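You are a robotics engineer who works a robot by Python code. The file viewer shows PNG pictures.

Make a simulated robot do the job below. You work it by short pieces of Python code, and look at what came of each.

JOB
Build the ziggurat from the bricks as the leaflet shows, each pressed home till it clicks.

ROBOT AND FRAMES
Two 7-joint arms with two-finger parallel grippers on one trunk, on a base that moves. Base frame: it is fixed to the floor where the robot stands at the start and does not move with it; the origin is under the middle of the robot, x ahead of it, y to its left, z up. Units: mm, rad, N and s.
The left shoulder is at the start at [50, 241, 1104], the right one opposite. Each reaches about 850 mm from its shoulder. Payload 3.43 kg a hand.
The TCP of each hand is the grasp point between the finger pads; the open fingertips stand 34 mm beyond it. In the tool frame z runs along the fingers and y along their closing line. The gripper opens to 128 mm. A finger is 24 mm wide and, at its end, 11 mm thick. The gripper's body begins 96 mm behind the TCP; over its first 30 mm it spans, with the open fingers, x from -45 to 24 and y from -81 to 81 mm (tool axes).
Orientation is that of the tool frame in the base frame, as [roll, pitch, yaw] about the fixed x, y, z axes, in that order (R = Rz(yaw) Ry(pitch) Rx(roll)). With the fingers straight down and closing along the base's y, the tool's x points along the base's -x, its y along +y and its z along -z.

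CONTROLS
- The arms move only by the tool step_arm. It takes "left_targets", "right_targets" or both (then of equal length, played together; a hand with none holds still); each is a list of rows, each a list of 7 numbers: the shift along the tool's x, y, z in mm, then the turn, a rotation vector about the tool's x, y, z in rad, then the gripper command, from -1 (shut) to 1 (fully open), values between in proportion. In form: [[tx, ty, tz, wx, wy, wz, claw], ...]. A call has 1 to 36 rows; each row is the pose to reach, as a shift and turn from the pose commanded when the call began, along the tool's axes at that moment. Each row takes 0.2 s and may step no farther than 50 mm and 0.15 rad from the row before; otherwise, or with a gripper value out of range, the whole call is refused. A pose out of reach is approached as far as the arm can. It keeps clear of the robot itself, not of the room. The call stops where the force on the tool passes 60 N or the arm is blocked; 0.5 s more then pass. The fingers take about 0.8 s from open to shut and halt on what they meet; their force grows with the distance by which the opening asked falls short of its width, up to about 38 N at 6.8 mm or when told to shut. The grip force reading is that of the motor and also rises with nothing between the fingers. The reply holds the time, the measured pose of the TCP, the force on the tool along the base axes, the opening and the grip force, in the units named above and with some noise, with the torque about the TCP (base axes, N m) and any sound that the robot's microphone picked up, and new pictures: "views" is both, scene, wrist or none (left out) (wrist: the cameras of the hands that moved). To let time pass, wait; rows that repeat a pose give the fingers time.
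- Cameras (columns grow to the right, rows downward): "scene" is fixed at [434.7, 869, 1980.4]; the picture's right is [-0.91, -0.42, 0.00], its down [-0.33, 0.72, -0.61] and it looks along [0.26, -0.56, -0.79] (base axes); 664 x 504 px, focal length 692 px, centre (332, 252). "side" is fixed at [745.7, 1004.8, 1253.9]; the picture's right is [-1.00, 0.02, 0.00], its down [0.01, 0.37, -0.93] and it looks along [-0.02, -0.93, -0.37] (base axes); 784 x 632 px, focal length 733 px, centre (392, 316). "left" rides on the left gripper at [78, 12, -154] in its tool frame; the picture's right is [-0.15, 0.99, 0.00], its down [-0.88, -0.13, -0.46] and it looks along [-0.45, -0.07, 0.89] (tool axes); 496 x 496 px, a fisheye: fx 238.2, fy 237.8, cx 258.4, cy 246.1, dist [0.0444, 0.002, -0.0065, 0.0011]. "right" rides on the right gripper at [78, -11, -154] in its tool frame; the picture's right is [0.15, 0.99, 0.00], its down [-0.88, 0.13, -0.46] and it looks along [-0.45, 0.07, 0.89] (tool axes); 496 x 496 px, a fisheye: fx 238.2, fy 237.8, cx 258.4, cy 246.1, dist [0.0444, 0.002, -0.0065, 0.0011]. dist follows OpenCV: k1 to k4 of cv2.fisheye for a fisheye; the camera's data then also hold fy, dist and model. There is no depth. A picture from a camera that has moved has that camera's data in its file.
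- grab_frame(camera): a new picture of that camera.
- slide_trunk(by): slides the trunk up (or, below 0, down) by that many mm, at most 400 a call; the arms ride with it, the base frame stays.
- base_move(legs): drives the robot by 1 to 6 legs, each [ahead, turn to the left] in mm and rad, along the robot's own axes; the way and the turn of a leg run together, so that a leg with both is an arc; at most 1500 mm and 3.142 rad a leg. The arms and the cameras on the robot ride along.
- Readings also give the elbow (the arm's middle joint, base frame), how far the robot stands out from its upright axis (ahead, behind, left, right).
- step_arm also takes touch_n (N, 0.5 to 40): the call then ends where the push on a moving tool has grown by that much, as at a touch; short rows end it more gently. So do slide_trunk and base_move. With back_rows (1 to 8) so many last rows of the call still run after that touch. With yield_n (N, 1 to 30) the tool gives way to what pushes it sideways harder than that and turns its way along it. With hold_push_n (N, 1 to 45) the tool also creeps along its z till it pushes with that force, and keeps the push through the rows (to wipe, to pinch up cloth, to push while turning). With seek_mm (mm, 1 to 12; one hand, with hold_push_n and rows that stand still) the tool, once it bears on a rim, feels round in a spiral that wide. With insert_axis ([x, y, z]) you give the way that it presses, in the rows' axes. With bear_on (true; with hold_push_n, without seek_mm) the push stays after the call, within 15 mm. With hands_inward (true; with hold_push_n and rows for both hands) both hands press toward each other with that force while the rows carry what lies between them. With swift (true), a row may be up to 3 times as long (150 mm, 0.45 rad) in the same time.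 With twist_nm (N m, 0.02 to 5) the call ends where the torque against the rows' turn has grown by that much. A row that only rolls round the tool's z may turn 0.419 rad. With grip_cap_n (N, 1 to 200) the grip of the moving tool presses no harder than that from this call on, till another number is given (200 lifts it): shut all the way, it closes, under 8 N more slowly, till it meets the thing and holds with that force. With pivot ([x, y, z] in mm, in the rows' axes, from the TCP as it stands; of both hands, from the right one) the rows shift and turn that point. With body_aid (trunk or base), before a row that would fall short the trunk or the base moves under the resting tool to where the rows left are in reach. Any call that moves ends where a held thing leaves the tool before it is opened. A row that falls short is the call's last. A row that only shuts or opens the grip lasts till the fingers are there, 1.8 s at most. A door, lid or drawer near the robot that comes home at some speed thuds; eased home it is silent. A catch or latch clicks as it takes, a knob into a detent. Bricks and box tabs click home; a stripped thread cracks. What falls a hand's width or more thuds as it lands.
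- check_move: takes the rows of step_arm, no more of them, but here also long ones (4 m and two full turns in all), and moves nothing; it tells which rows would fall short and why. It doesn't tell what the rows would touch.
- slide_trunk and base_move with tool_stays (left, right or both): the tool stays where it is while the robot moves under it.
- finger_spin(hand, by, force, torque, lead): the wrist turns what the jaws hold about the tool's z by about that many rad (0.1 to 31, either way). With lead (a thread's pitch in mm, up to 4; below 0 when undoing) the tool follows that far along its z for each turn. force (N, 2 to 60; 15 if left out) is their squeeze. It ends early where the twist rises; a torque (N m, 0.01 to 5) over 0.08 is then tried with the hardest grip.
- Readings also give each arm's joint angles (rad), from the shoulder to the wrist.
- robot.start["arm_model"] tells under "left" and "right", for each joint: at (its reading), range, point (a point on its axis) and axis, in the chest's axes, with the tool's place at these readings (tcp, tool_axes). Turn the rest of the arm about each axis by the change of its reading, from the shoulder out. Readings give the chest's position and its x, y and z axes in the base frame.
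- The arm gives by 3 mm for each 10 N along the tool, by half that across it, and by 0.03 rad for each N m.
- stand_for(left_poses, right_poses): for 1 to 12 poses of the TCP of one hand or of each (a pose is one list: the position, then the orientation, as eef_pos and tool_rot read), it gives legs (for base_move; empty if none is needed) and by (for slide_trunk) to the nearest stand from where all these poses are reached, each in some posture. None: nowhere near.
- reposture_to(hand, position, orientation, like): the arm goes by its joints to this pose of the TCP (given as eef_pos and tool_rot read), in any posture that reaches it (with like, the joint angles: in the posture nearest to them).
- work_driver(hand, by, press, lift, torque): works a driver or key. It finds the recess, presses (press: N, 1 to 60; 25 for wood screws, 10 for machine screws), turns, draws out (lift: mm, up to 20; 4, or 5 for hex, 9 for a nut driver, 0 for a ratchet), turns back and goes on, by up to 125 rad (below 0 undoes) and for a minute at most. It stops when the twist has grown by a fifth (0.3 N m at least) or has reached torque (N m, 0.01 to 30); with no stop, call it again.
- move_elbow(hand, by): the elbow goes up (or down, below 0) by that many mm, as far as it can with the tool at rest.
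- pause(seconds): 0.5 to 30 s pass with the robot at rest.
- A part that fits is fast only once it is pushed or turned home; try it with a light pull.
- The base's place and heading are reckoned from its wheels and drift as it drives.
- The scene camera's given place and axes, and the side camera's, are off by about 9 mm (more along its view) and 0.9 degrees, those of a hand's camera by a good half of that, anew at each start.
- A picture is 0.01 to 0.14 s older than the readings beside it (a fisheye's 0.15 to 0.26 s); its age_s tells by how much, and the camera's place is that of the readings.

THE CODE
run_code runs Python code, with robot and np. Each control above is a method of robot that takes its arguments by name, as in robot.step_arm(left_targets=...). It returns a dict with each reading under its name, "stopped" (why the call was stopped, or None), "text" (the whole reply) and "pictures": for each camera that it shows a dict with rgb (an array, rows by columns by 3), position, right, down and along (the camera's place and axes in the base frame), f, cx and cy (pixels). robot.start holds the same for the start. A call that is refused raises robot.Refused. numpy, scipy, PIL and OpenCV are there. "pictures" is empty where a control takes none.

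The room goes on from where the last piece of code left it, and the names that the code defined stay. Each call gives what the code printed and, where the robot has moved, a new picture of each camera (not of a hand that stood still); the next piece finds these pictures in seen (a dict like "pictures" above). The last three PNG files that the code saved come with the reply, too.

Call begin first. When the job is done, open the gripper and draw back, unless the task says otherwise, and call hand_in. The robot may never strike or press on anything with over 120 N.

Request:
begin()

```text
The code runs in /workdir/runs/start0.
t: 0.0
left_eef_pos: [347.3, 133.0, 1086.3]
left_tool_rot: [-3.141, -0.002, 3.141]
left_force: [-0.1, -0.1, -0.2]
left_torque: [0.0, -0.03, 0.01]
left_gripper_width: 127.8
left_gripper_force: 0.0
left_joint angles: [2.171, 0.651, -1.532, 1.911, 2.166, -1.775, 1.332]
left_elbow: [261.4, 414.0, 1250.2]
right_eef_pos: [408.7, -166.2, 1097.7]
right_tool_rot: [-3.142, 0.0, 3.141]
right_force: [0.0, 0.3, 0.1]
right_torque: [-0.01, 0.01, -0.01]
right_gripper_width: 128.0
right_gripper_force: 0.0
right_joint angles: [1.99, 0.648, -1.37, 1.705, -1.152, 1.955, -1.967]
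right_elbow: [287.6, -412.6, 1211.2]
trunk travel left (down, up): [-275.0, 126.0]
robot x, y, heading: [-2.0, 0.9, 0.001]
stands out: [453.0, 280.0, 471.0, 478.0]
chest position: [0.1, -0.5, 1104.0]
chest axes: [[1.0, 0.0, 0.0], [0.0, 1.0, 0.0], [0.0, 0.0, 1.0]]
at 0 s; pictures: scene, right, left, side
```

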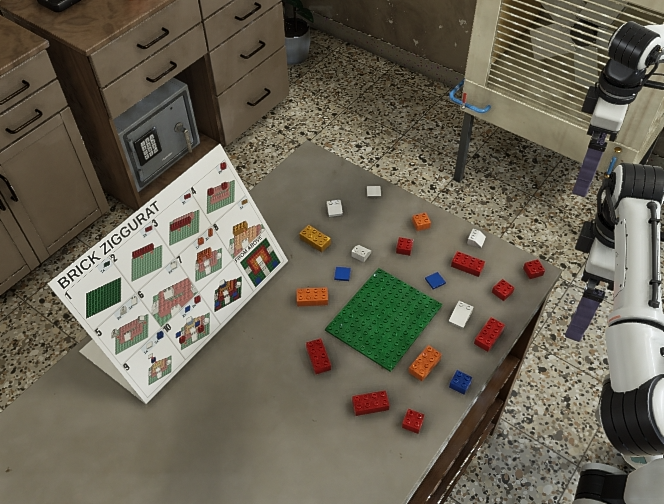

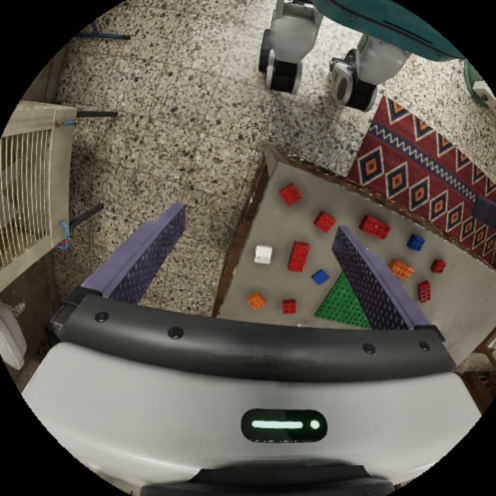

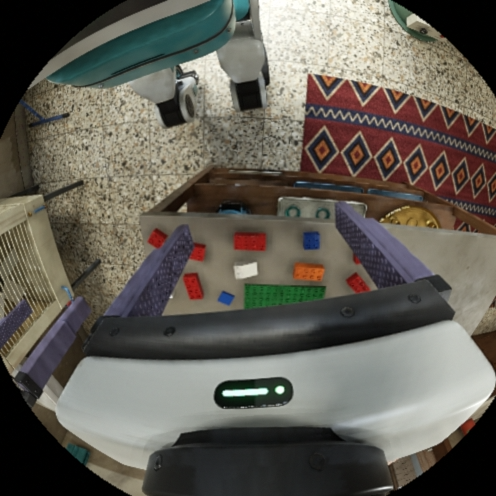

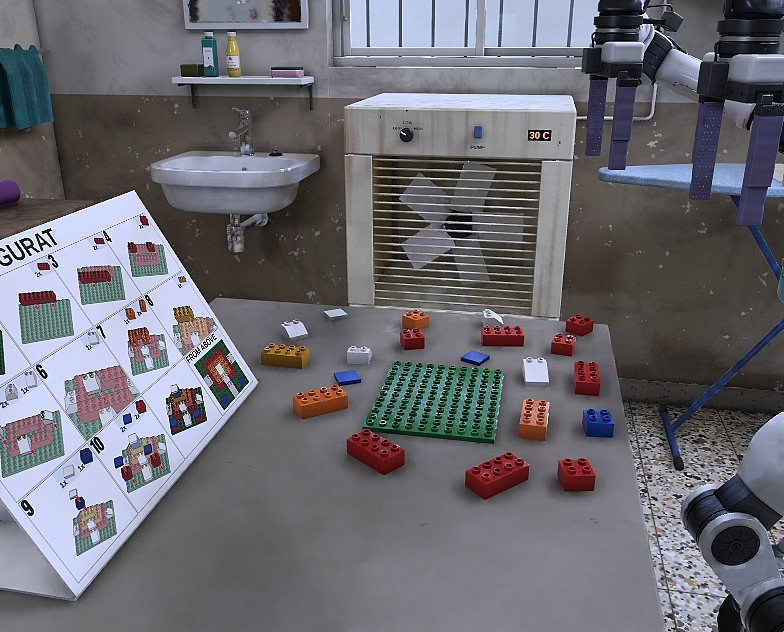

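```python
import numpy as np, cv2, json, os
from PIL import Image
s=robot.start
print(s.keys())
for k,v in s['pictures'].items():
    print(k,{a:(b if a!='rgb' else b.shape) for a,b in v.items()})
print(s['arm_model'])
print(s['text'])
im=s['pictures']['scene']['rgb']
Image.fromarray(im).crop((30,130,330,420)).resize((1200,1160),Image.LANCZOS).save('a.png')
Image.fromarray(im).crop((270,160,570,450)).resize((1200,1160),Image.LANCZOS).save('b.png')
im=s['pictures']['side']['rgb']
Image.fromarray(im).crop((0,180,280,610)).resize((1120,1720),Image.LANCZOS).save('c.png')
print(os.getcwd(), os.listdir('.'))
```

```text
dict_keys(['stopped', 'text', 't', 'left_eef_pos', 'left_tool_rot', 'left_force', 'left_torque', 'left_gripper_width', 'left_gripper_force', 'left_joint angles', 'left_elbow', 'right_eef_pos', 'right_tool_rot', 'right_force', 'right_torque', 'right_gripper_width', 'right_gripper_force', 'right_joint angles', 'right_elbow', 'trunk travel left (down, up)', 'robot x, y, heading', 'stands out', 'chest position', 'chest axes', 'pictures', 'arm_model'])
scene {'position': array([ 434.7,  869. , 1980.4]), 'right': array([-0.9085, -0.4179,  0.    ]), 'down': array([-0.3297,  0.7168, -0.6144]), 'along': array([ 0.2568, -0.5582, -0.789 ]), 'f': 692.4, 'cx': 332.0, 'cy': 252.0, 'age_s': 0.113, 'rgb': (504, 664, 3)}
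right {'position': array([ 331. , -177.2, 1249.2]), 'right': array([-1.445e-01,  9.895e-01,  6.000e-04]), 'down': array([0.8804, 0.1283, 0.4566]), 'along': array([ 0.4518,  0.0665, -0.8897]), 'f': 238.2, 'cx': 258.4, 'cy': 246.1, 'fy': 237.8, 'dist': array([ 0.0444,  0.002 , -0.0065,  0.0011]), 'model': 'fisheye', 'age_s': 0.228, 'rgb': (496, 496, 3)}
left {'position': array([ 270. ,  145. , 1240.1]), 'right': array([1.466e-01, 9.892e-01, 8.000e-04]), 'down': array([ 0.8809, -0.1309,  0.4549]), 'along': array([ 0.4501, -0.066 , -0.8905]), 'f': 238.2, 'cx': 258.4, 'cy': 246.1, 'fy': 237.8, 'dist': array([ 0.0444,  0.002 , -0.0065,  0.0011]), 'model': 'fisheye', 'age_s': 0.198, 'rgb': (496, 496, 3)}
side {'position': array([ 745.7, 1004.8, 1253.9]), 'right': array([-0.9998,  0.0191,  0.    ]), 'down': array([ 0.007 ,  0.3668, -0.9303]), 'along': array([-0.0178, -0.9301, -0.3669]), 'f': 733.4, 'cx': 392.0, 'cy': 316.0, 'age_s': 0.13, 'rgb': (632, 784, 3)}
{'left': {'at': [2.17189, 0.65101, -1.5324, 1.91114, 2.16683, -1.7743, 1.33221], 'range': [[-1.15192, 2.96706], [-0.40143, 2.56563], [-2.56563, 2.56563], [0.03491, 2.51327], [-2.86234, 2.86234], [-2.00713, 2.00713], [-3.00197, 3.00197]], 'point': [[50.0, 176.7, 0.0], [50.0, 241.1, 0.0], [111.0, 297.5, 41.8], [262.9, 413.1, 146.9], [300.7, 327.9, 177.3], [347.9, 133.7, 218.6], [347.8, 133.7, 163.6]], 'axis': [[0.0, -1.0, 0.0], [-0.5655, 0.0, 0.8248], [-0.6561, -0.6059, -0.4499], [0.5842, -0.0305, -0.811], [-0.2313, 0.9516, -0.2024], [-0.9718, -0.236, 0.001], [0.0009, 0.0005, 1.0]], 'slides': [False, False, False, False, False, False, False], 'tcp': [347.7, 133.6, -17.4], 'tool_axes': [[-1.0, 0.0003, 0.0009], [0.0003, 1.0, -0.0005], [-0.0009, -0.0005, -1.0]]}, 'right': {'at': [1.9895, 0.64699, -1.37096, 1.70449, -1.15157, 1.95459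, -1.96629], 'range': [[-1.15192, 2.96706], [-0.40143, 2.56563], [-2.56563, 2.56563], [0.03491, 2.51327], [-2.86234, 2.86234], [-2.00713, 2.00713], [-3.00197, 3.00197]], 'point': [[50.0, -176.8, 0.0], [50.0, -241.2, 0.0], [117.8, -297.2, 30.2], [285.2, -412.4, 109.0], [335.2, -340.1, 152.5], [408.1, -165.6, 228.9], [408.2, -165.6, 173.9]], 'axis': [[0.0, -1.0, 0.0], [0.4066, 0.0, -0.9136], [0.729, -0.6028, 0.3244], [-0.5078, -0.1585, 0.8468], [0.3577, 0.8554, 0.3746], [-0.9225, 0.3859, -0.0004], [0.0004, -0.0001, -1.0]], 'slides': [False, False, False, False, False, False, False], 'tcp': [408.2, -165.6, -7.1], 'tool_axes': [[-1.0, 0.0008, -0.0004], [0.0008, 1.0, -0.0001], [0.0004, -0.0001, -1.0]]}}
t: 0.0
left_eef_pos: [347.3, 133.0, 1086.3]
left_tool_rot: [-3.141, -0.002, 3.141]
left_force: [-0.1, -0.1, -0.2]
left_torque: [0.0, -0.03, 0.01]
left_gripper_width: 127.8
left_gripper_force: 0.0
left_joint angles: [2.171, 0.651, -1.532, 1.911, 2.166, -1.775, 1.332]
left_elbow: [261.4, 414.0, 1250.2]
right_eef_pos: [408.7, -166.2, 1097.7]
right_tool_rot: [-3.142, 0.0, 3.141]
right_force: [0.0, 0.3, 0.1]
right_torque: [-0.01, 0.01, -0.01]
right_gripper_width: 128.0
right_gripper_force: 0.0
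right_joint angles: [1.99, 0.648, -1.37, 1.705, -1.152, 1.955, -1.967]
right_elbow: [287.6, -412.6, 1211.2]
trunk travel left (down, up): [-275.0, 126.0]
robot x, y, heading: [-2.0, 0.9, 0.001]
stands out: [453.0, 280.0, 471.0, 478.0]
chest position: [0.1, -0.5, 1104.0]
chest axes: [[1.0, 0.0, 0.0], [0.0, 1.0, 0.0], [0.0, 0.0, 1.0]]
/workdir/runs/start0 ['now.json', '.link', '.new', 'a.png', '.mark', 'c.png', '.shown', 'printed.txt', 'pics', 'b.png']
at 0 s; pictures: a.png, b.png, c.png
```

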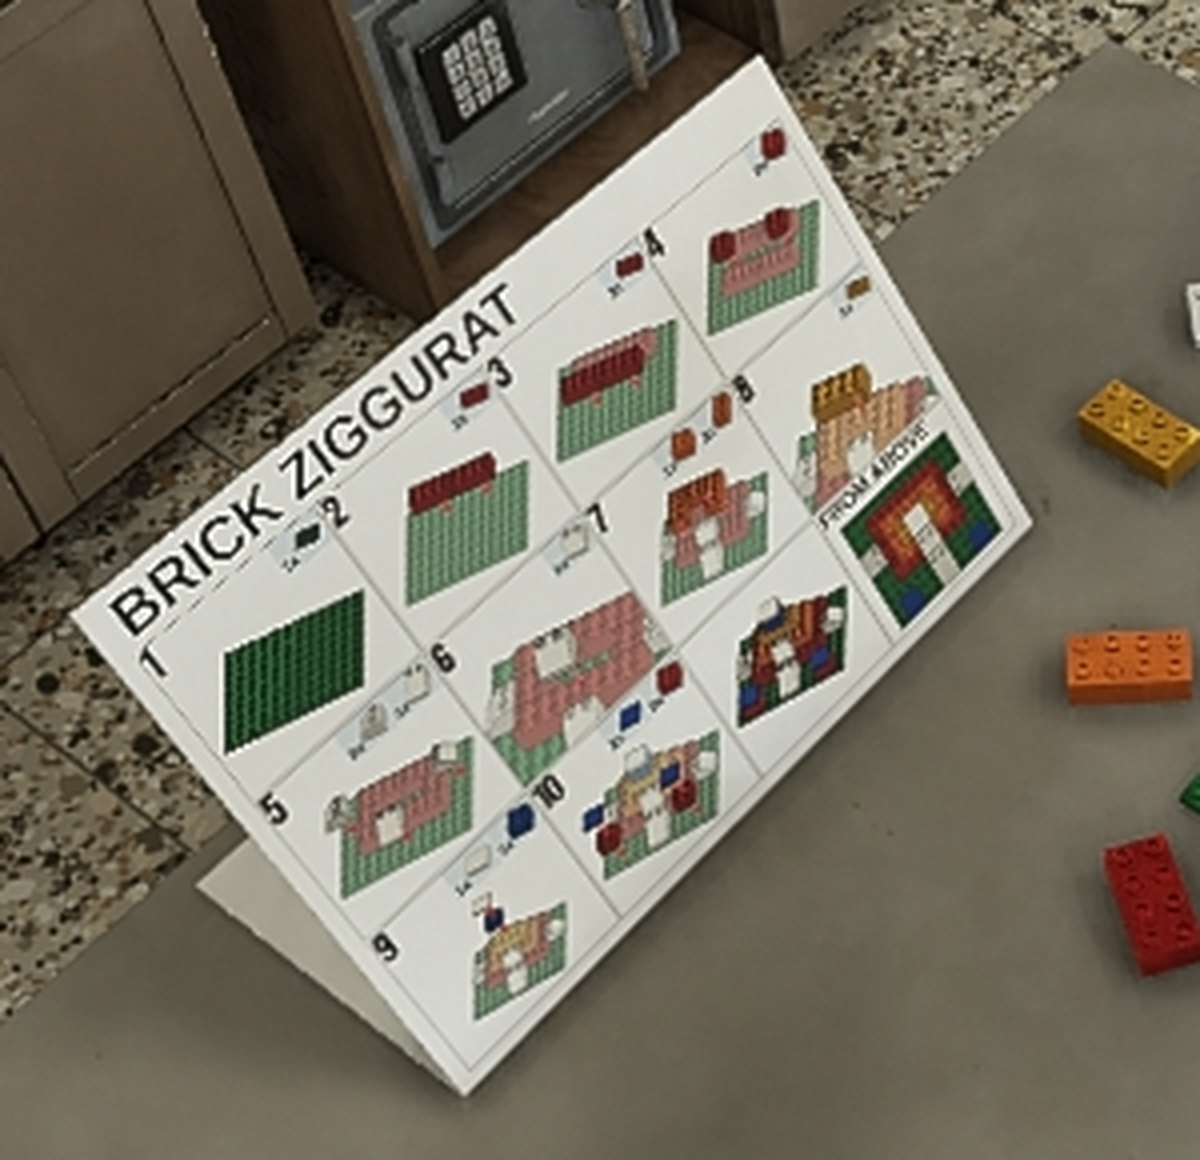

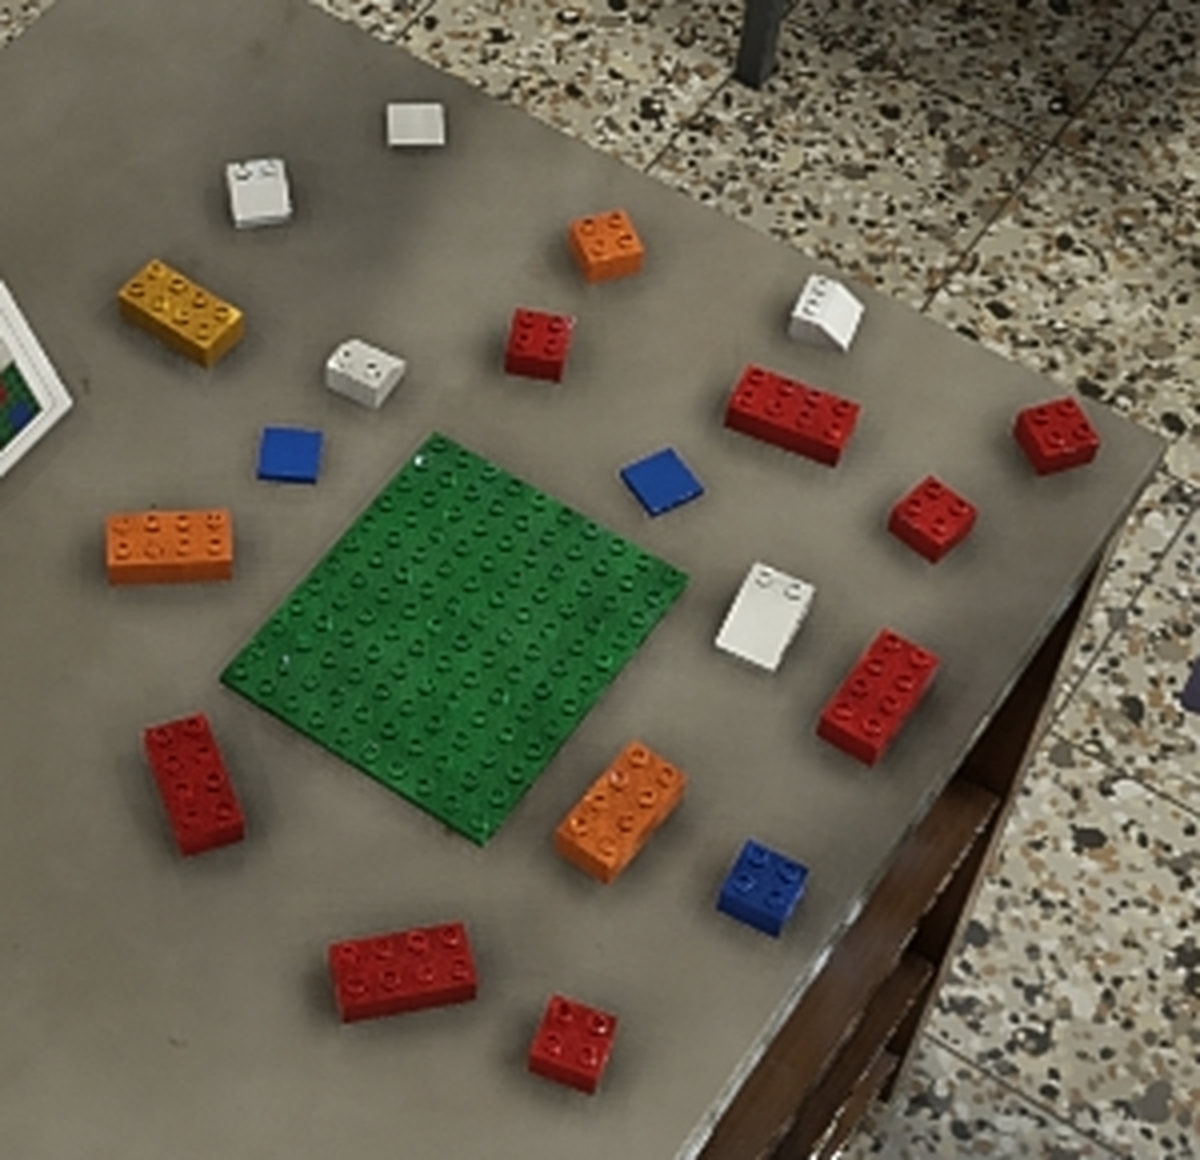

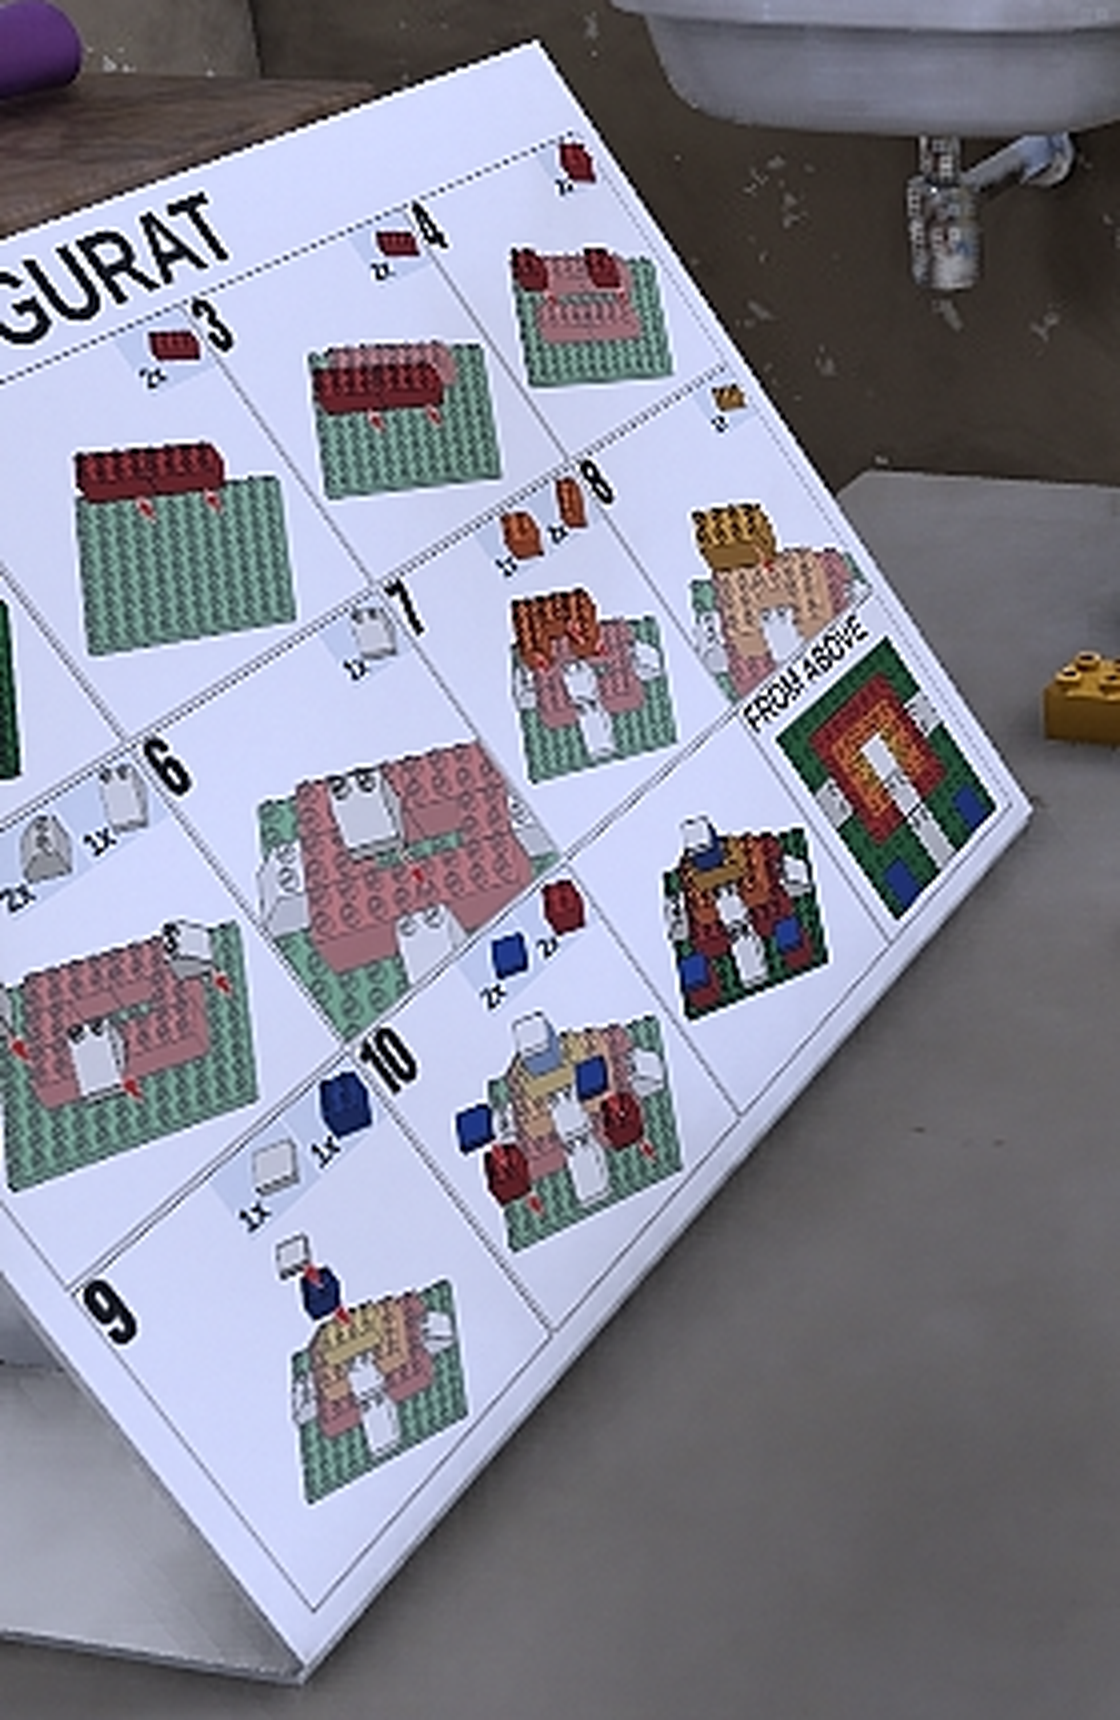

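```python
from scipy.spatial.transform import Rotation as Rot
def ray(p,u,v):
    if p.get('model')=='fisheye':
        K=np.array([[p['f'],0,p['cx']],[0,p['fy'],p['cy']],[0,0,1.]])
        x=(u-p['cx'])/p['f']; y=(v-p['cy'])/p['fy']
        td=np.hypot(x,y); th=td; k=p['dist']
        for _ in range(20):
            t2=th*th
            f=th*(1+k[0]*t2+k[1]*t2**2+k[2]*t2**3+k[3]*t2**4)-td
            df=1+3*k[0]*t2+5*k[1]*t2**2+7*k[2]*t2**3+9*k[3]*t2**4
            th-=f/df
        sc=np.sin(th)/td if td>1e-9 else 1
        d=np.array([x*sc,y*sc,np.cos(th)])
    else:
        d=np.array([(u-p['cx'])/p['f'],(v-p['cy'])/p['f'],1.])
    d=d[0]*np.array(p['right'])+d[1]*np.array(p['down'])+d[2]*np.array(p['along'])
    return np.array(p['position'],float),d/np.linalg.norm(d)
def proj(p,X):
    X=np.asarray(X,float); D=X-np.array(p['position'])
    x=D@np.array(p['right']);y=D@np.array(p['down']);z=D@np.array(p['along'])
    if p.get('model')=='fisheye':
        r=np.hypot(x,y); th=np.arctan2(r,z); k=p['dist']; t2=th*th
        td=th*(1+k[0]*t2+k[1]*t2**2+k[2]*t2**3+k[3]*t2**4)
        s=td/np.maximum(r,1e-9)
        return np.stack([p['cx']+p['f']*x*s,p['cy']+p['fy']*y*s],-1)
    return np.stack([p['cx']+p['f']*x/z,p['cy']+p['f']*y/z],-1)
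def tri(obs):
    A=np.zeros((3,3));b=np.zeros(3);rs=[]
    for p,u,v in obs:
        o,d=ray(p,u,v);M=np.eye(3)-np.outer(d,d);A+=M;b+=M@o;rs.append((o,M))
    X=np.linalg.solve(A,b)
    return X,[round(float(np.linalg.norm(M@(X-o))),1) for o,M in rs]
def onz(p,u,v,z):
    o,d=ray(p,u,v);return o+d*(z-o[2])/d[2]
np.set_printoptions(precision=2,suppress=True,linewidth=150)
S0=s['pictures']['scene'];D0=s['pictures']['side']
for a,b in [((378.75,268),(393,361)),((442.25,303.75),(504,367)),((391,371.5),(495,441)),((325,330),(362,429)),
  ((220,144),(134.5,190)),((288,261),(258,382)),((146.5,403.5),(76,600)),((307,141),(215,298)),((561,269),(611,322))]:
    print(tri([(S0,*a),(D0,*b)]))
```

```text
(array([719.22,  23.43, 792.57]), [6.7, 6.7])
(array([562.82,  58.11, 798.63]), [4.6, 4.6])
(array([602.38, 239.68, 786.68]), [4.6, 4.6])
(array([760.93, 207.26, 785.2 ]), [7.4, 7.4])
(array([1050.33,   65.03, 1056.51]), [7.7, 7.7])
(array([906.39,  87.92, 791.93]), [8.4, 8.4])
(array([1001.18,  494.36,  784.77]), [11.2, 11.2])
(array([1038.93, -273.68,  784.28]), [9.9, 9.9])
(array([ 356.8 , -132.97,  792.22]), [1.7, 1.7])
at 0 s; pictures: none, as the robot has not moved
```

```python
L0=s['pictures']['left'];R0=s['pictures']['right']
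Image.fromarray(L0['rgb']).resize((1240,1240),Image.LANCZOS).save('a.png')
Image.fromarray(R0['rgb']).resize((1240,1240),Image.LANCZOS).save('b.png')
print('wheels', tri([(L0,250,108),(R0,355,108)]), tri([(L0,175,125),(R0,283,92)]))
print('table corner',tri([(L0,141,216),(R0,272,158)]), 'foot',tri([(L0,209,166),(R0,265,143)]))
for uv in [(141,216),(250,220),(400,226),(480,235)]: print(onz(L0,*uv,785))
for uv in [(209,166),(300,170),(400,185)]: print(onz(L0,*uv,0))
bs={'wtile':(374,191),'wslopeA':(335,207),'yellow':(315,236),'wslopeB':(361,252),'o22':(421,220),'r22a':(405,244),'btileA':(342,273),'btileB':(435,280),'wslopeC':(477,237),'r24a':(468,262),'r22b':(534,267),'r22c':(503,288),'w23':(461,313),'r24b':(489,332),'o24a':(312,295),'o24b':(425,361),'b22':(461,380),'r24c':(318,355),'r24d':(371,401),'r22d':(413,419)}
for k,v in bs.items(): print(k,onz(S0,*v,803))
for uv in [(307,141),(561,269),(410,500),(0,410)]: print(onz(S0,*uv,785))
print(robot.stand_for(left_poses=[[760,200,820,np.pi,0,np.pi],[720,20,820,np.pi,0,np.pi],[560,60,820,np.pi,0,np.pi]]))
```

```text
wheels (array([183.9 , 130.78, 428.19]), [1.4, 1.4]) (array([ 189.83, -118.92,  443.84]), [2.1, 2.1])
table corner (array([ 385.78, -140.93,  768.9 ]), [8.5, 8.5]) foot (array([ 388.61, -133.61,    0.67]), [8.2, 8.2])
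[ 389.99 -129.75  785.  ]
[438.3 103.1 785. ]
[496.48 439.58 785.  ]
[557.03 734.14 785.  ]
[ 396.69 -131.91    0.  ]
[488.45 332.2    0.  ]
[623.07 924.37   0.  ]
wtile [ 804.38 -167.13  803.  ]
wslopeA [865.84 -84.46 803.  ]
yellow [870.41  11.17 803.  ]
wslopeB [761.13   9.9  803.  ]
o22 [ 675.04 -129.51  803.  ]
r22a [682.9  -50.36 803.  ]
btileA [775.37  78.13 803.  ]
btileB [591.41  13.44 803.  ]
wslopeC [ 546.55 -134.69  803.  ]
r24a [543.3  -60.57 803.  ]
r22b [ 412.12 -106.29  803.  ]
r22c [456.63 -26.14 803.  ]
w23 [516.38  68.95 803.  ]
r24b [452.1   88.43 803.  ]
o24a [808.45 154.99 803.  ]
o24b [544.86 202.36 803.  ]
b22 [469.38 212.13 803.  ]
r24c [737.11 276.39 803.  ]
r24d [606.83 322.63 803.  ]
r22d [523.9  323.51 803.  ]
[1027.56 -270.17  785.  ]
[ 357.74 -140.17  785.  ]
[477.78 456.1  785.  ]
[1228.69  619.1   785.  ]
{'stopped': None, 'text': 'legs: [[75.0, 0.0], [0.0, -1.047]]\nby: 0.0', 'legs': [[75.0, 0.0], [0.0, -1.047]], 'by': 0.0, 'pictures': {}}
at 0 s; pictures: scene, side, a.png, b.png
```

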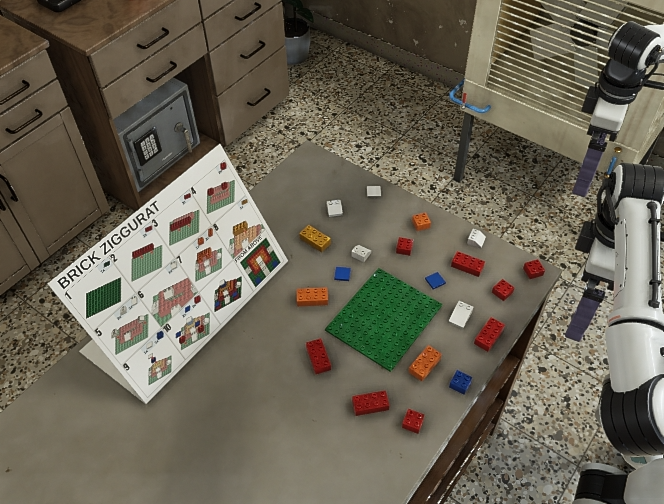

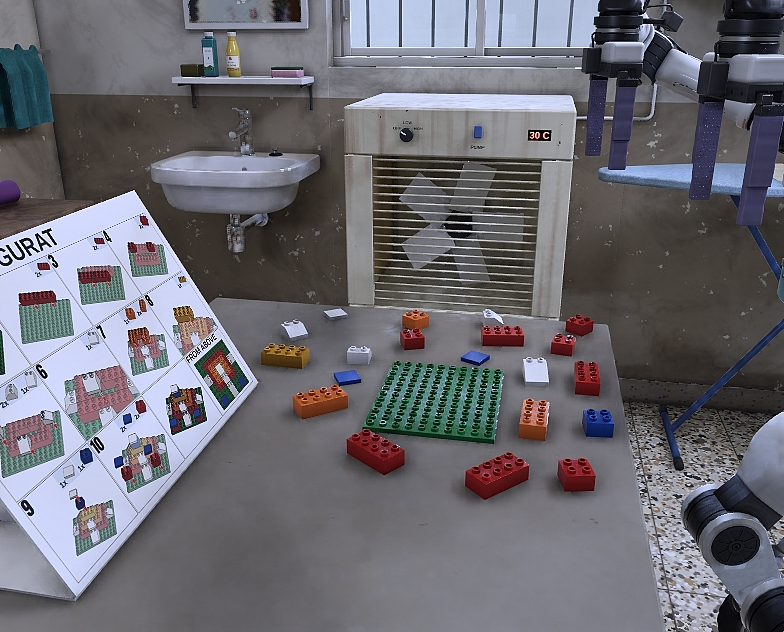

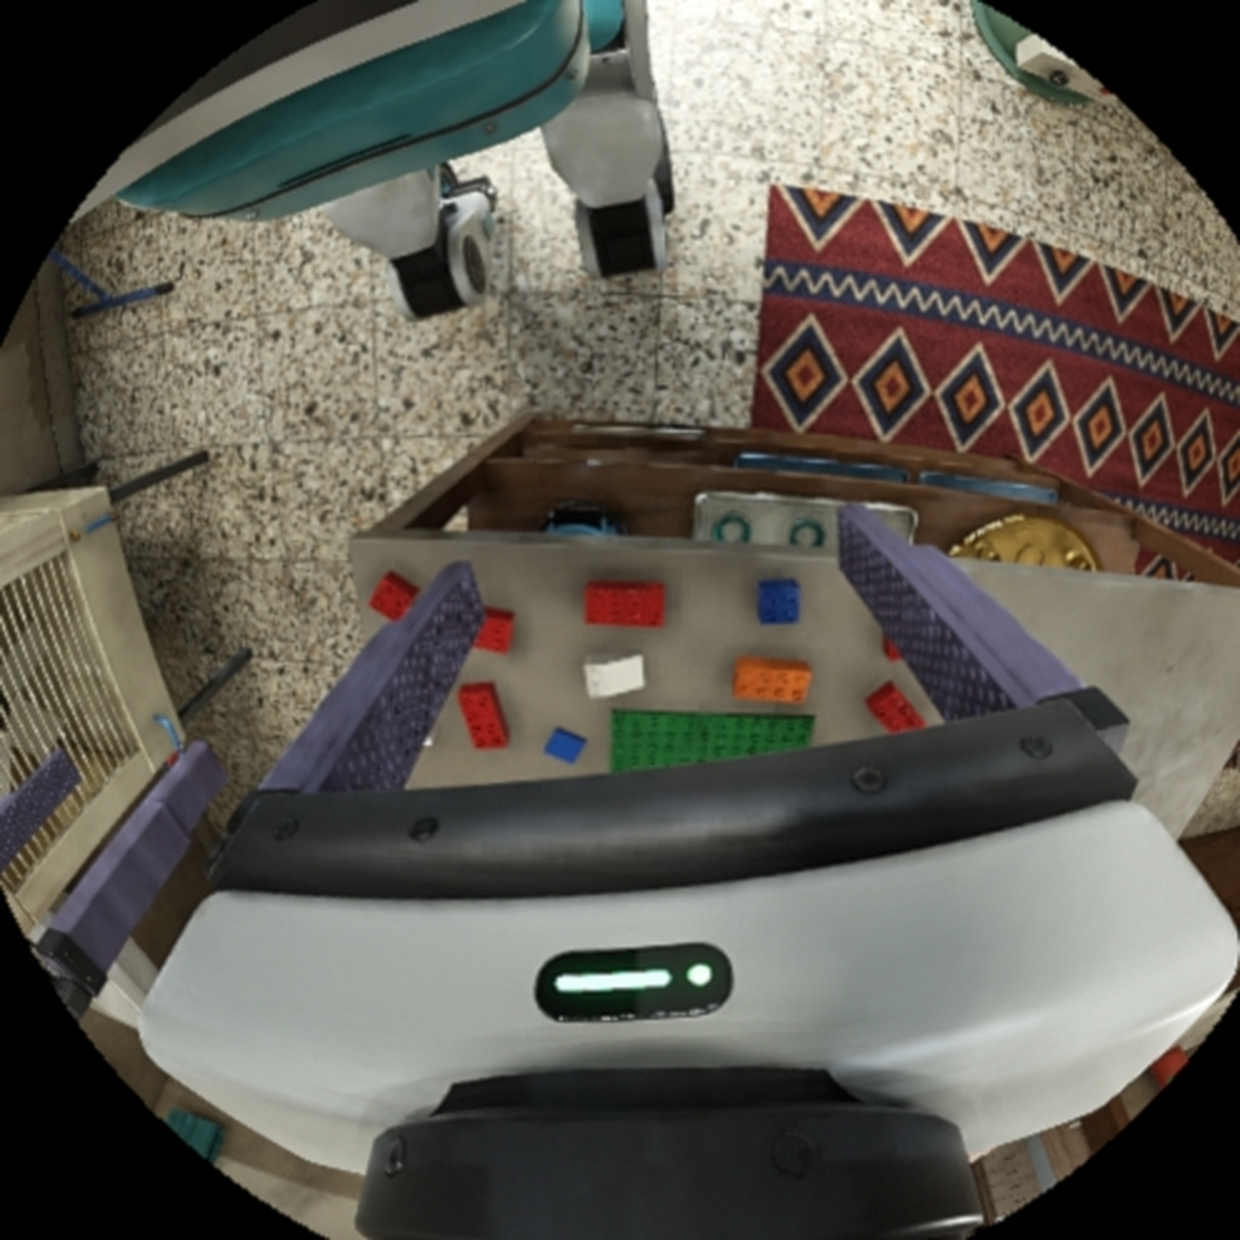

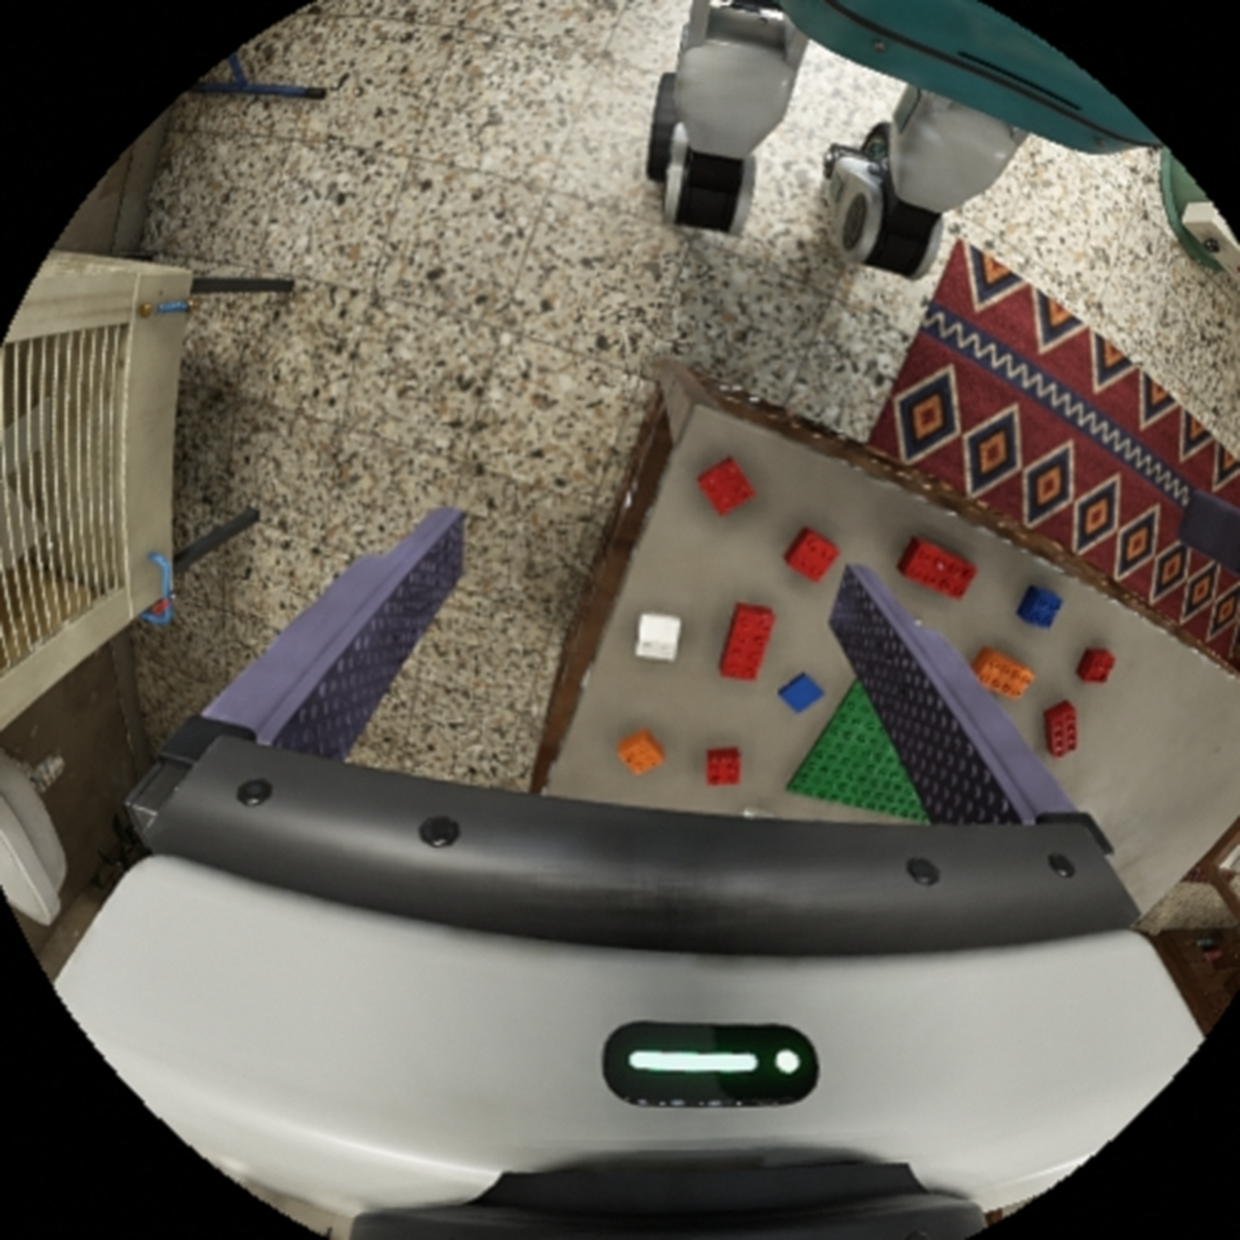

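```python
print(tri([(L0,196,51),(R0,445,57)]),tri([(L0,101,86),(R0,352,18)]))
ST={}
def upd(r):
    for k,v in r.items():
        if k not in('pictures','text'): ST[k]=v
    return r
upd(s)
def eul(r): return Rot.from_euler('xyz',r).as_matrix()
def pose(h): return np.array(ST[h+'_eef_pos'],float),eul(ST[h+'_tool_rot'])
def Rz(a): return Rot.from_euler('z',a).as_matrix()
def Ry(a): return Rot.from_euler('y',a).as_matrix()
def Rx(a): return Rot.from_euler('x',a).as_matrix()
RD=np.diag([-1.,1,-1])
GR={'left':1.0,'right':1.0}
def mkrows(p0,R0,wps,g,step=40,astep=0.12):
    rows=[];pa,Ra=p0,R0
    for (p,R) in wps:
        p=np.asarray(p,float)
        w=Rot.from_matrix(Ra.T@R).as_rotvec()
        n=int(max(1,np.ceil(np.linalg.norm(p-pa)/step),np.ceil(np.linalg.norm(w)/astep)))
        for i in range(1,n+1):
            pi=pa+(p-pa)*i/n;Ri=Ra@Rot.from_rotvec(w*i/n).as_matrix()
            rows.append([*(R0.T@(pi-p0)),*Rot.from_matrix(R0.T@Ri).as_rotvec(),g])
        pa,Ra=p,R
    return [[float(x) for x in r] for r in rows]
def chk(h,wps,g=None):
    p0,R0=pose(h)
    rows=mkrows(p0,R0,wps,GR[h] if g is None else g,step=1e4,astep=3)
    return robot.check_move(**{h+'_targets':rows})['text']
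r=upd(robot.base_move(legs=[[0,-0.2],[110,0]]))
print(r['text'])
```

```text
(array([140.99,  82.43, 917.94]), [4.6, 4.6]) (array([137.52, -73.25, 903.51]), [5.5, 5.5])
t: 2.2
left_eef_pos: [475.3, 40.0, 1086.7]
left_tool_rot: [-3.141, -0.002, 2.943]
left_force: [0.1, 1.4, 0.3]
left_torque: [-0.03, 0.01, -0.01]
left_gripper_width: 127.8
left_gripper_force: 0.0
left_joint angles: [2.171, 0.651, -1.532, 1.911, 2.166, -1.775, 1.332]
left_elbow: [448.0, 330.8, 1250.2]
right_eef_pos: [473.7, -265.8, 1096.4]
right_tool_rot: [3.141, 0.0, 2.943]
right_force: [0.2, 0.4, 0.5]
right_torque: [0.0, 0.03, -0.01]
right_gripper_width: 128.0
right_gripper_force: 0.2
right_joint angles: [1.99, 0.648, -1.37, 1.705, -1.152, 1.955, -1.967]
right_elbow: [304.4, -482.4, 1213.9]
trunk travel left (down, up): [-275.0, 126.0]
robot x, y, heading: [107.7, -22.3, -0.199]
stands out: [453.0, 280.0, 472.0, 479.0]
chest position: [107.9, -22.5, 1104.3]
chest axes: [[0.9802, -0.1978, -0.0003], [0.1978, 0.9802, 0.0], [0.0002, -0.0001, 1.0]]
at 2 s; pictures: scene, right, left, side
```

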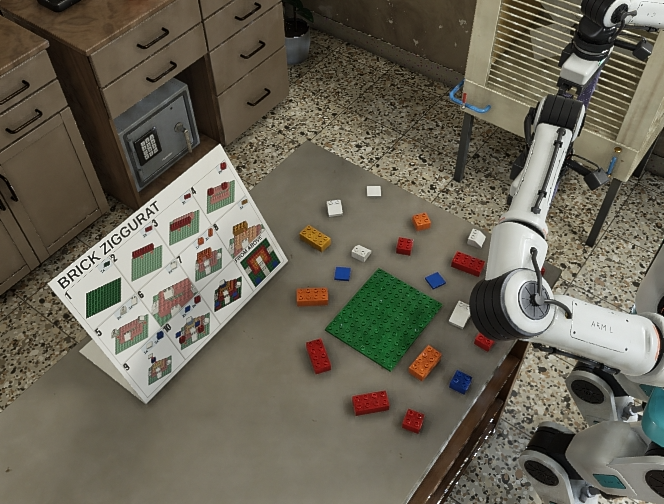

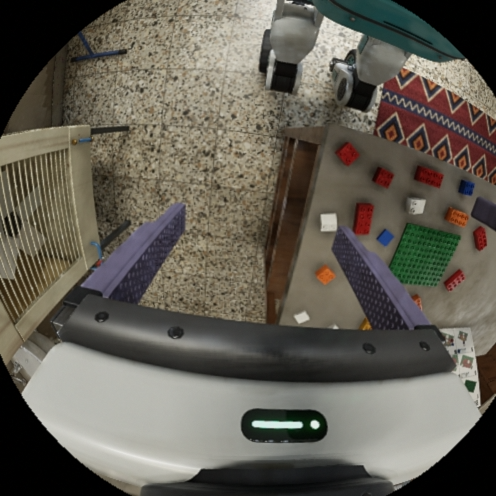

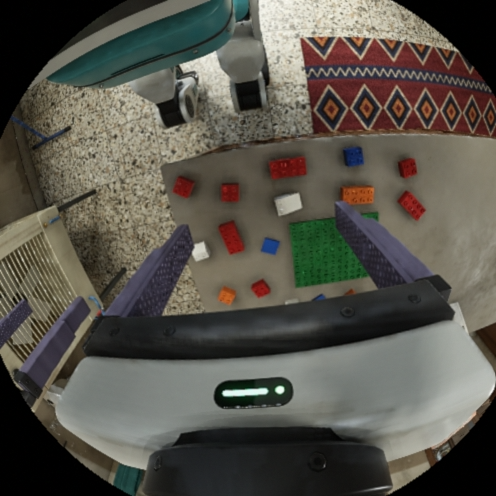

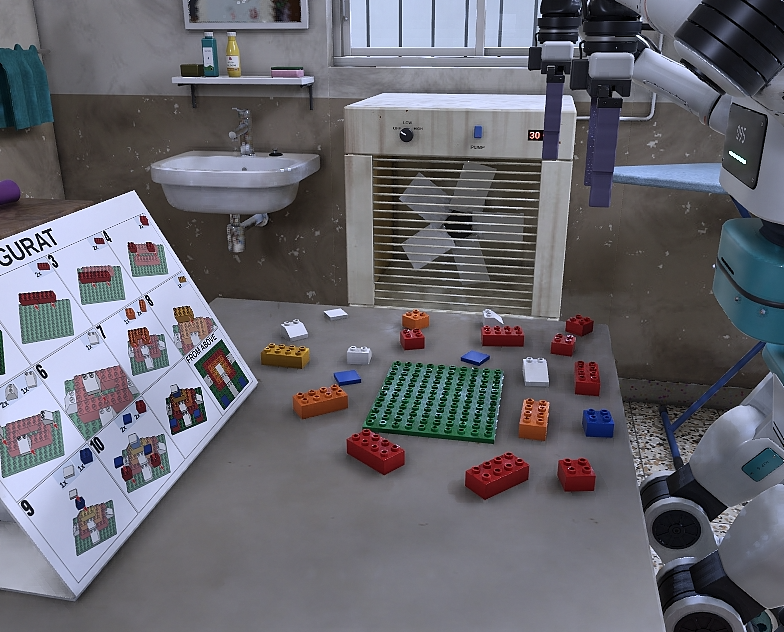

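```python
CAMOFF={'left':np.array([78,12,-154.]),'right':np.array([78,-11,-154.])}
BR=np.array([906,88,790.]);er=np.array([-0.228,-0.974,0]);er/=np.linalg.norm(er)
eu=np.array([0.468,-0.11,0.877]);eu-=er*(eu@er);eu/=np.linalg.norm(eu);nin=np.cross(eu,er);print(nin)
def leafpt(a,b): return BR+er*(a-420)+eu*b   # a from left, b from bottom
def viewpose(T,d,a=0.25,dyaw=0):
    R=Rz(-0.23+dyaw)@Ry(-(np.pi/2-0.5+a))@RD
    C=T-d*(Rz(dyaw)@nin)
    return C-R@CAMOFF['left'],R
def go(h,wps,g=None,step=40,astep=0.12,hold=0,**kw):
    if g is not None: GR[h]=g
    p0,R0=pose(h)
    rows=mkrows(p0,R0,wps,GR[h],step,astep)
    rows+= [rows[-1]]*hold
    r=upd(robot.step_arm(**{h+'_targets':rows},**kw))
    if r['stopped']: print('STOPPED',r['stopped'])
    return r
p,R=viewpose(leafpt(210,130),270,a=0.05)
print(p,R)
print(chk('left',[(np.array([620,200,1100.]),Rz(-0.2)@Ry(-0.5)@RD),(p,R)]))
for a in (52,157,262,367):
  for b in (50,130,210):
    p,R=viewpose(leafpt(a,b),200,a=0.2)
    print(a,b,p,np.linalg.norm(p-236*R[:,2]-np.array([205,204,1104])))
```

```text
[ 0.85 -0.2  -0.48]
[ 949.5   281.16 1037.03] [[-0.42  0.23  0.88]
 [ 0.1   0.97 -0.21]
 [-0.9   0.   -0.43]]
every row is in reach
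52 50 [1005.47  430.33  958.99] 648.3064881699017
52 130 [1042.92  421.56 1029.14] 674.3720928705258
52 210 [1080.36  412.8  1099.29] 708.5577864097996
157 50 [981.54 328.09 958.99] 588.8392637751012
157 130 [1018.98  319.33 1029.14] 617.4205176397894
157 210 [1056.43  310.56 1099.29] 654.5872842043051
262 50 [957.61 225.86 958.99] 543.334201503288
262 130 [ 995.05  217.09 1029.14] 574.1850499295482
262 210 [1032.49  208.33 1099.29] 613.9746644626144
367 50 [933.68 123.62 958.99] 515.5021149163482
367 130 [ 971.12  114.86 1029.14] 547.9223006253808
367 210 [1008.56  106.09 1099.29] 589.4872895678012
at 2 s; pictures: scene, side
```

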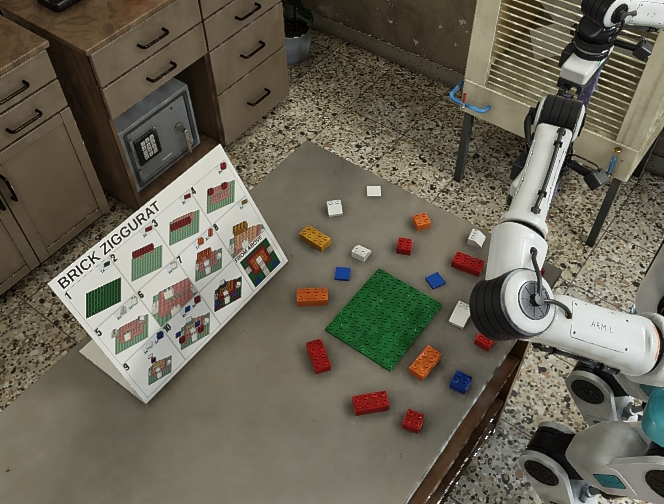

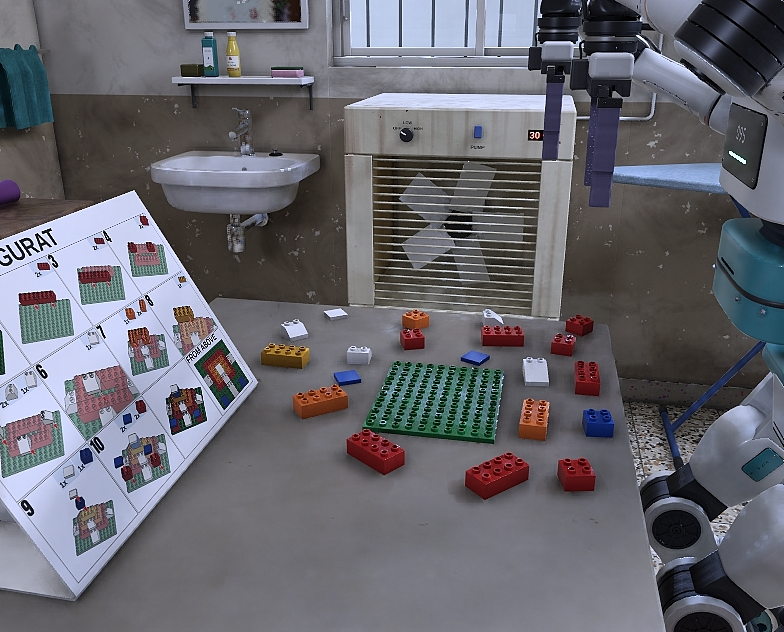

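```python
p,R=viewpose(leafpt(210,130),270,a=0.05)
r=go('left',[(np.array([620,200,1100.]),Rz(-0.2)@Ry(-0.5)@RD),(p,R)])
print(r['text'])
def grab(c):
    r=robot.grab_frame(camera=c); upd(r); return r['pictures'][c]
def rect(p,O,ex,ey,w,h,sc,interp=cv2.INTER_CUBIC):
    a,b=np.meshgrid((np.arange(int(w*sc))+.5)/sc,(np.arange(int(h*sc))+.5)/sc)
    X=np.asarray(O)+a[...,None]*np.asarray(ex)+b[...,None]*np.asarray(ey)
    uv=proj(p,X).astype(np.float32)
    return cv2.remap(p['rgb'],uv[...,0],uv[...,1],interp)
r=robot.grab_frame(camera='left');print(r.keys(), r['text'])
P1=r['pictures']['left']
Image.fromarray(rect(P1,leafpt(-20,320),er,-eu,460,340,3)).save('a.png')
```

```text
t: 6.3
left_eef_pos: [949.6, 279.2, 1037.6]
left_tool_rot: [3.134, 1.123, 2.91]
left_force: [0.1, 0.5, 0.9]
left_torque: [0.01, 0.0, -0.02]
left_gripper_width: 127.8
left_gripper_force: 0.0
left_joint angles: [1.677, 0.916, -1.623, 1.005, 1.491, -0.515, 0.127]
left_elbow: [450.7, 394.7, 1120.3]
right_eef_pos: [474.1, -265.9, 1096.5]
right_tool_rot: [3.141, 0.0, 2.942]
right_force: [-0.7, 0.5, -0.1]
right_torque: [0.0, -0.01, 0.01]
right_gripper_width: 128.0
right_gripper_force: 0.0
right_joint angles: [1.997, 0.644, -1.367, 1.695, -1.147, 1.963, -1.969]
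right_elbow: [307.4, -483.6, 1208.3]
left joints allow a turn about the tool's z of: [3.142, -2.793]
trunk travel left (down, up): [-275.0, 126.0]
robot x, y, heading: [108.2, -22.4, -0.199]
stands out: [804.0, 280.0, 546.0, 478.0]
chest position: [107.7, -21.7, 1098.9]
chest axes: [[0.9802, -0.1978, 0.0], [0.1978, 0.9802, 0.0], [0.0, 0.0, 1.0]]
dict_keys(['stopped', 'text', 'taken', 'pictures']) taken
at 6 s; pictures: scene, left, side, a.png
```

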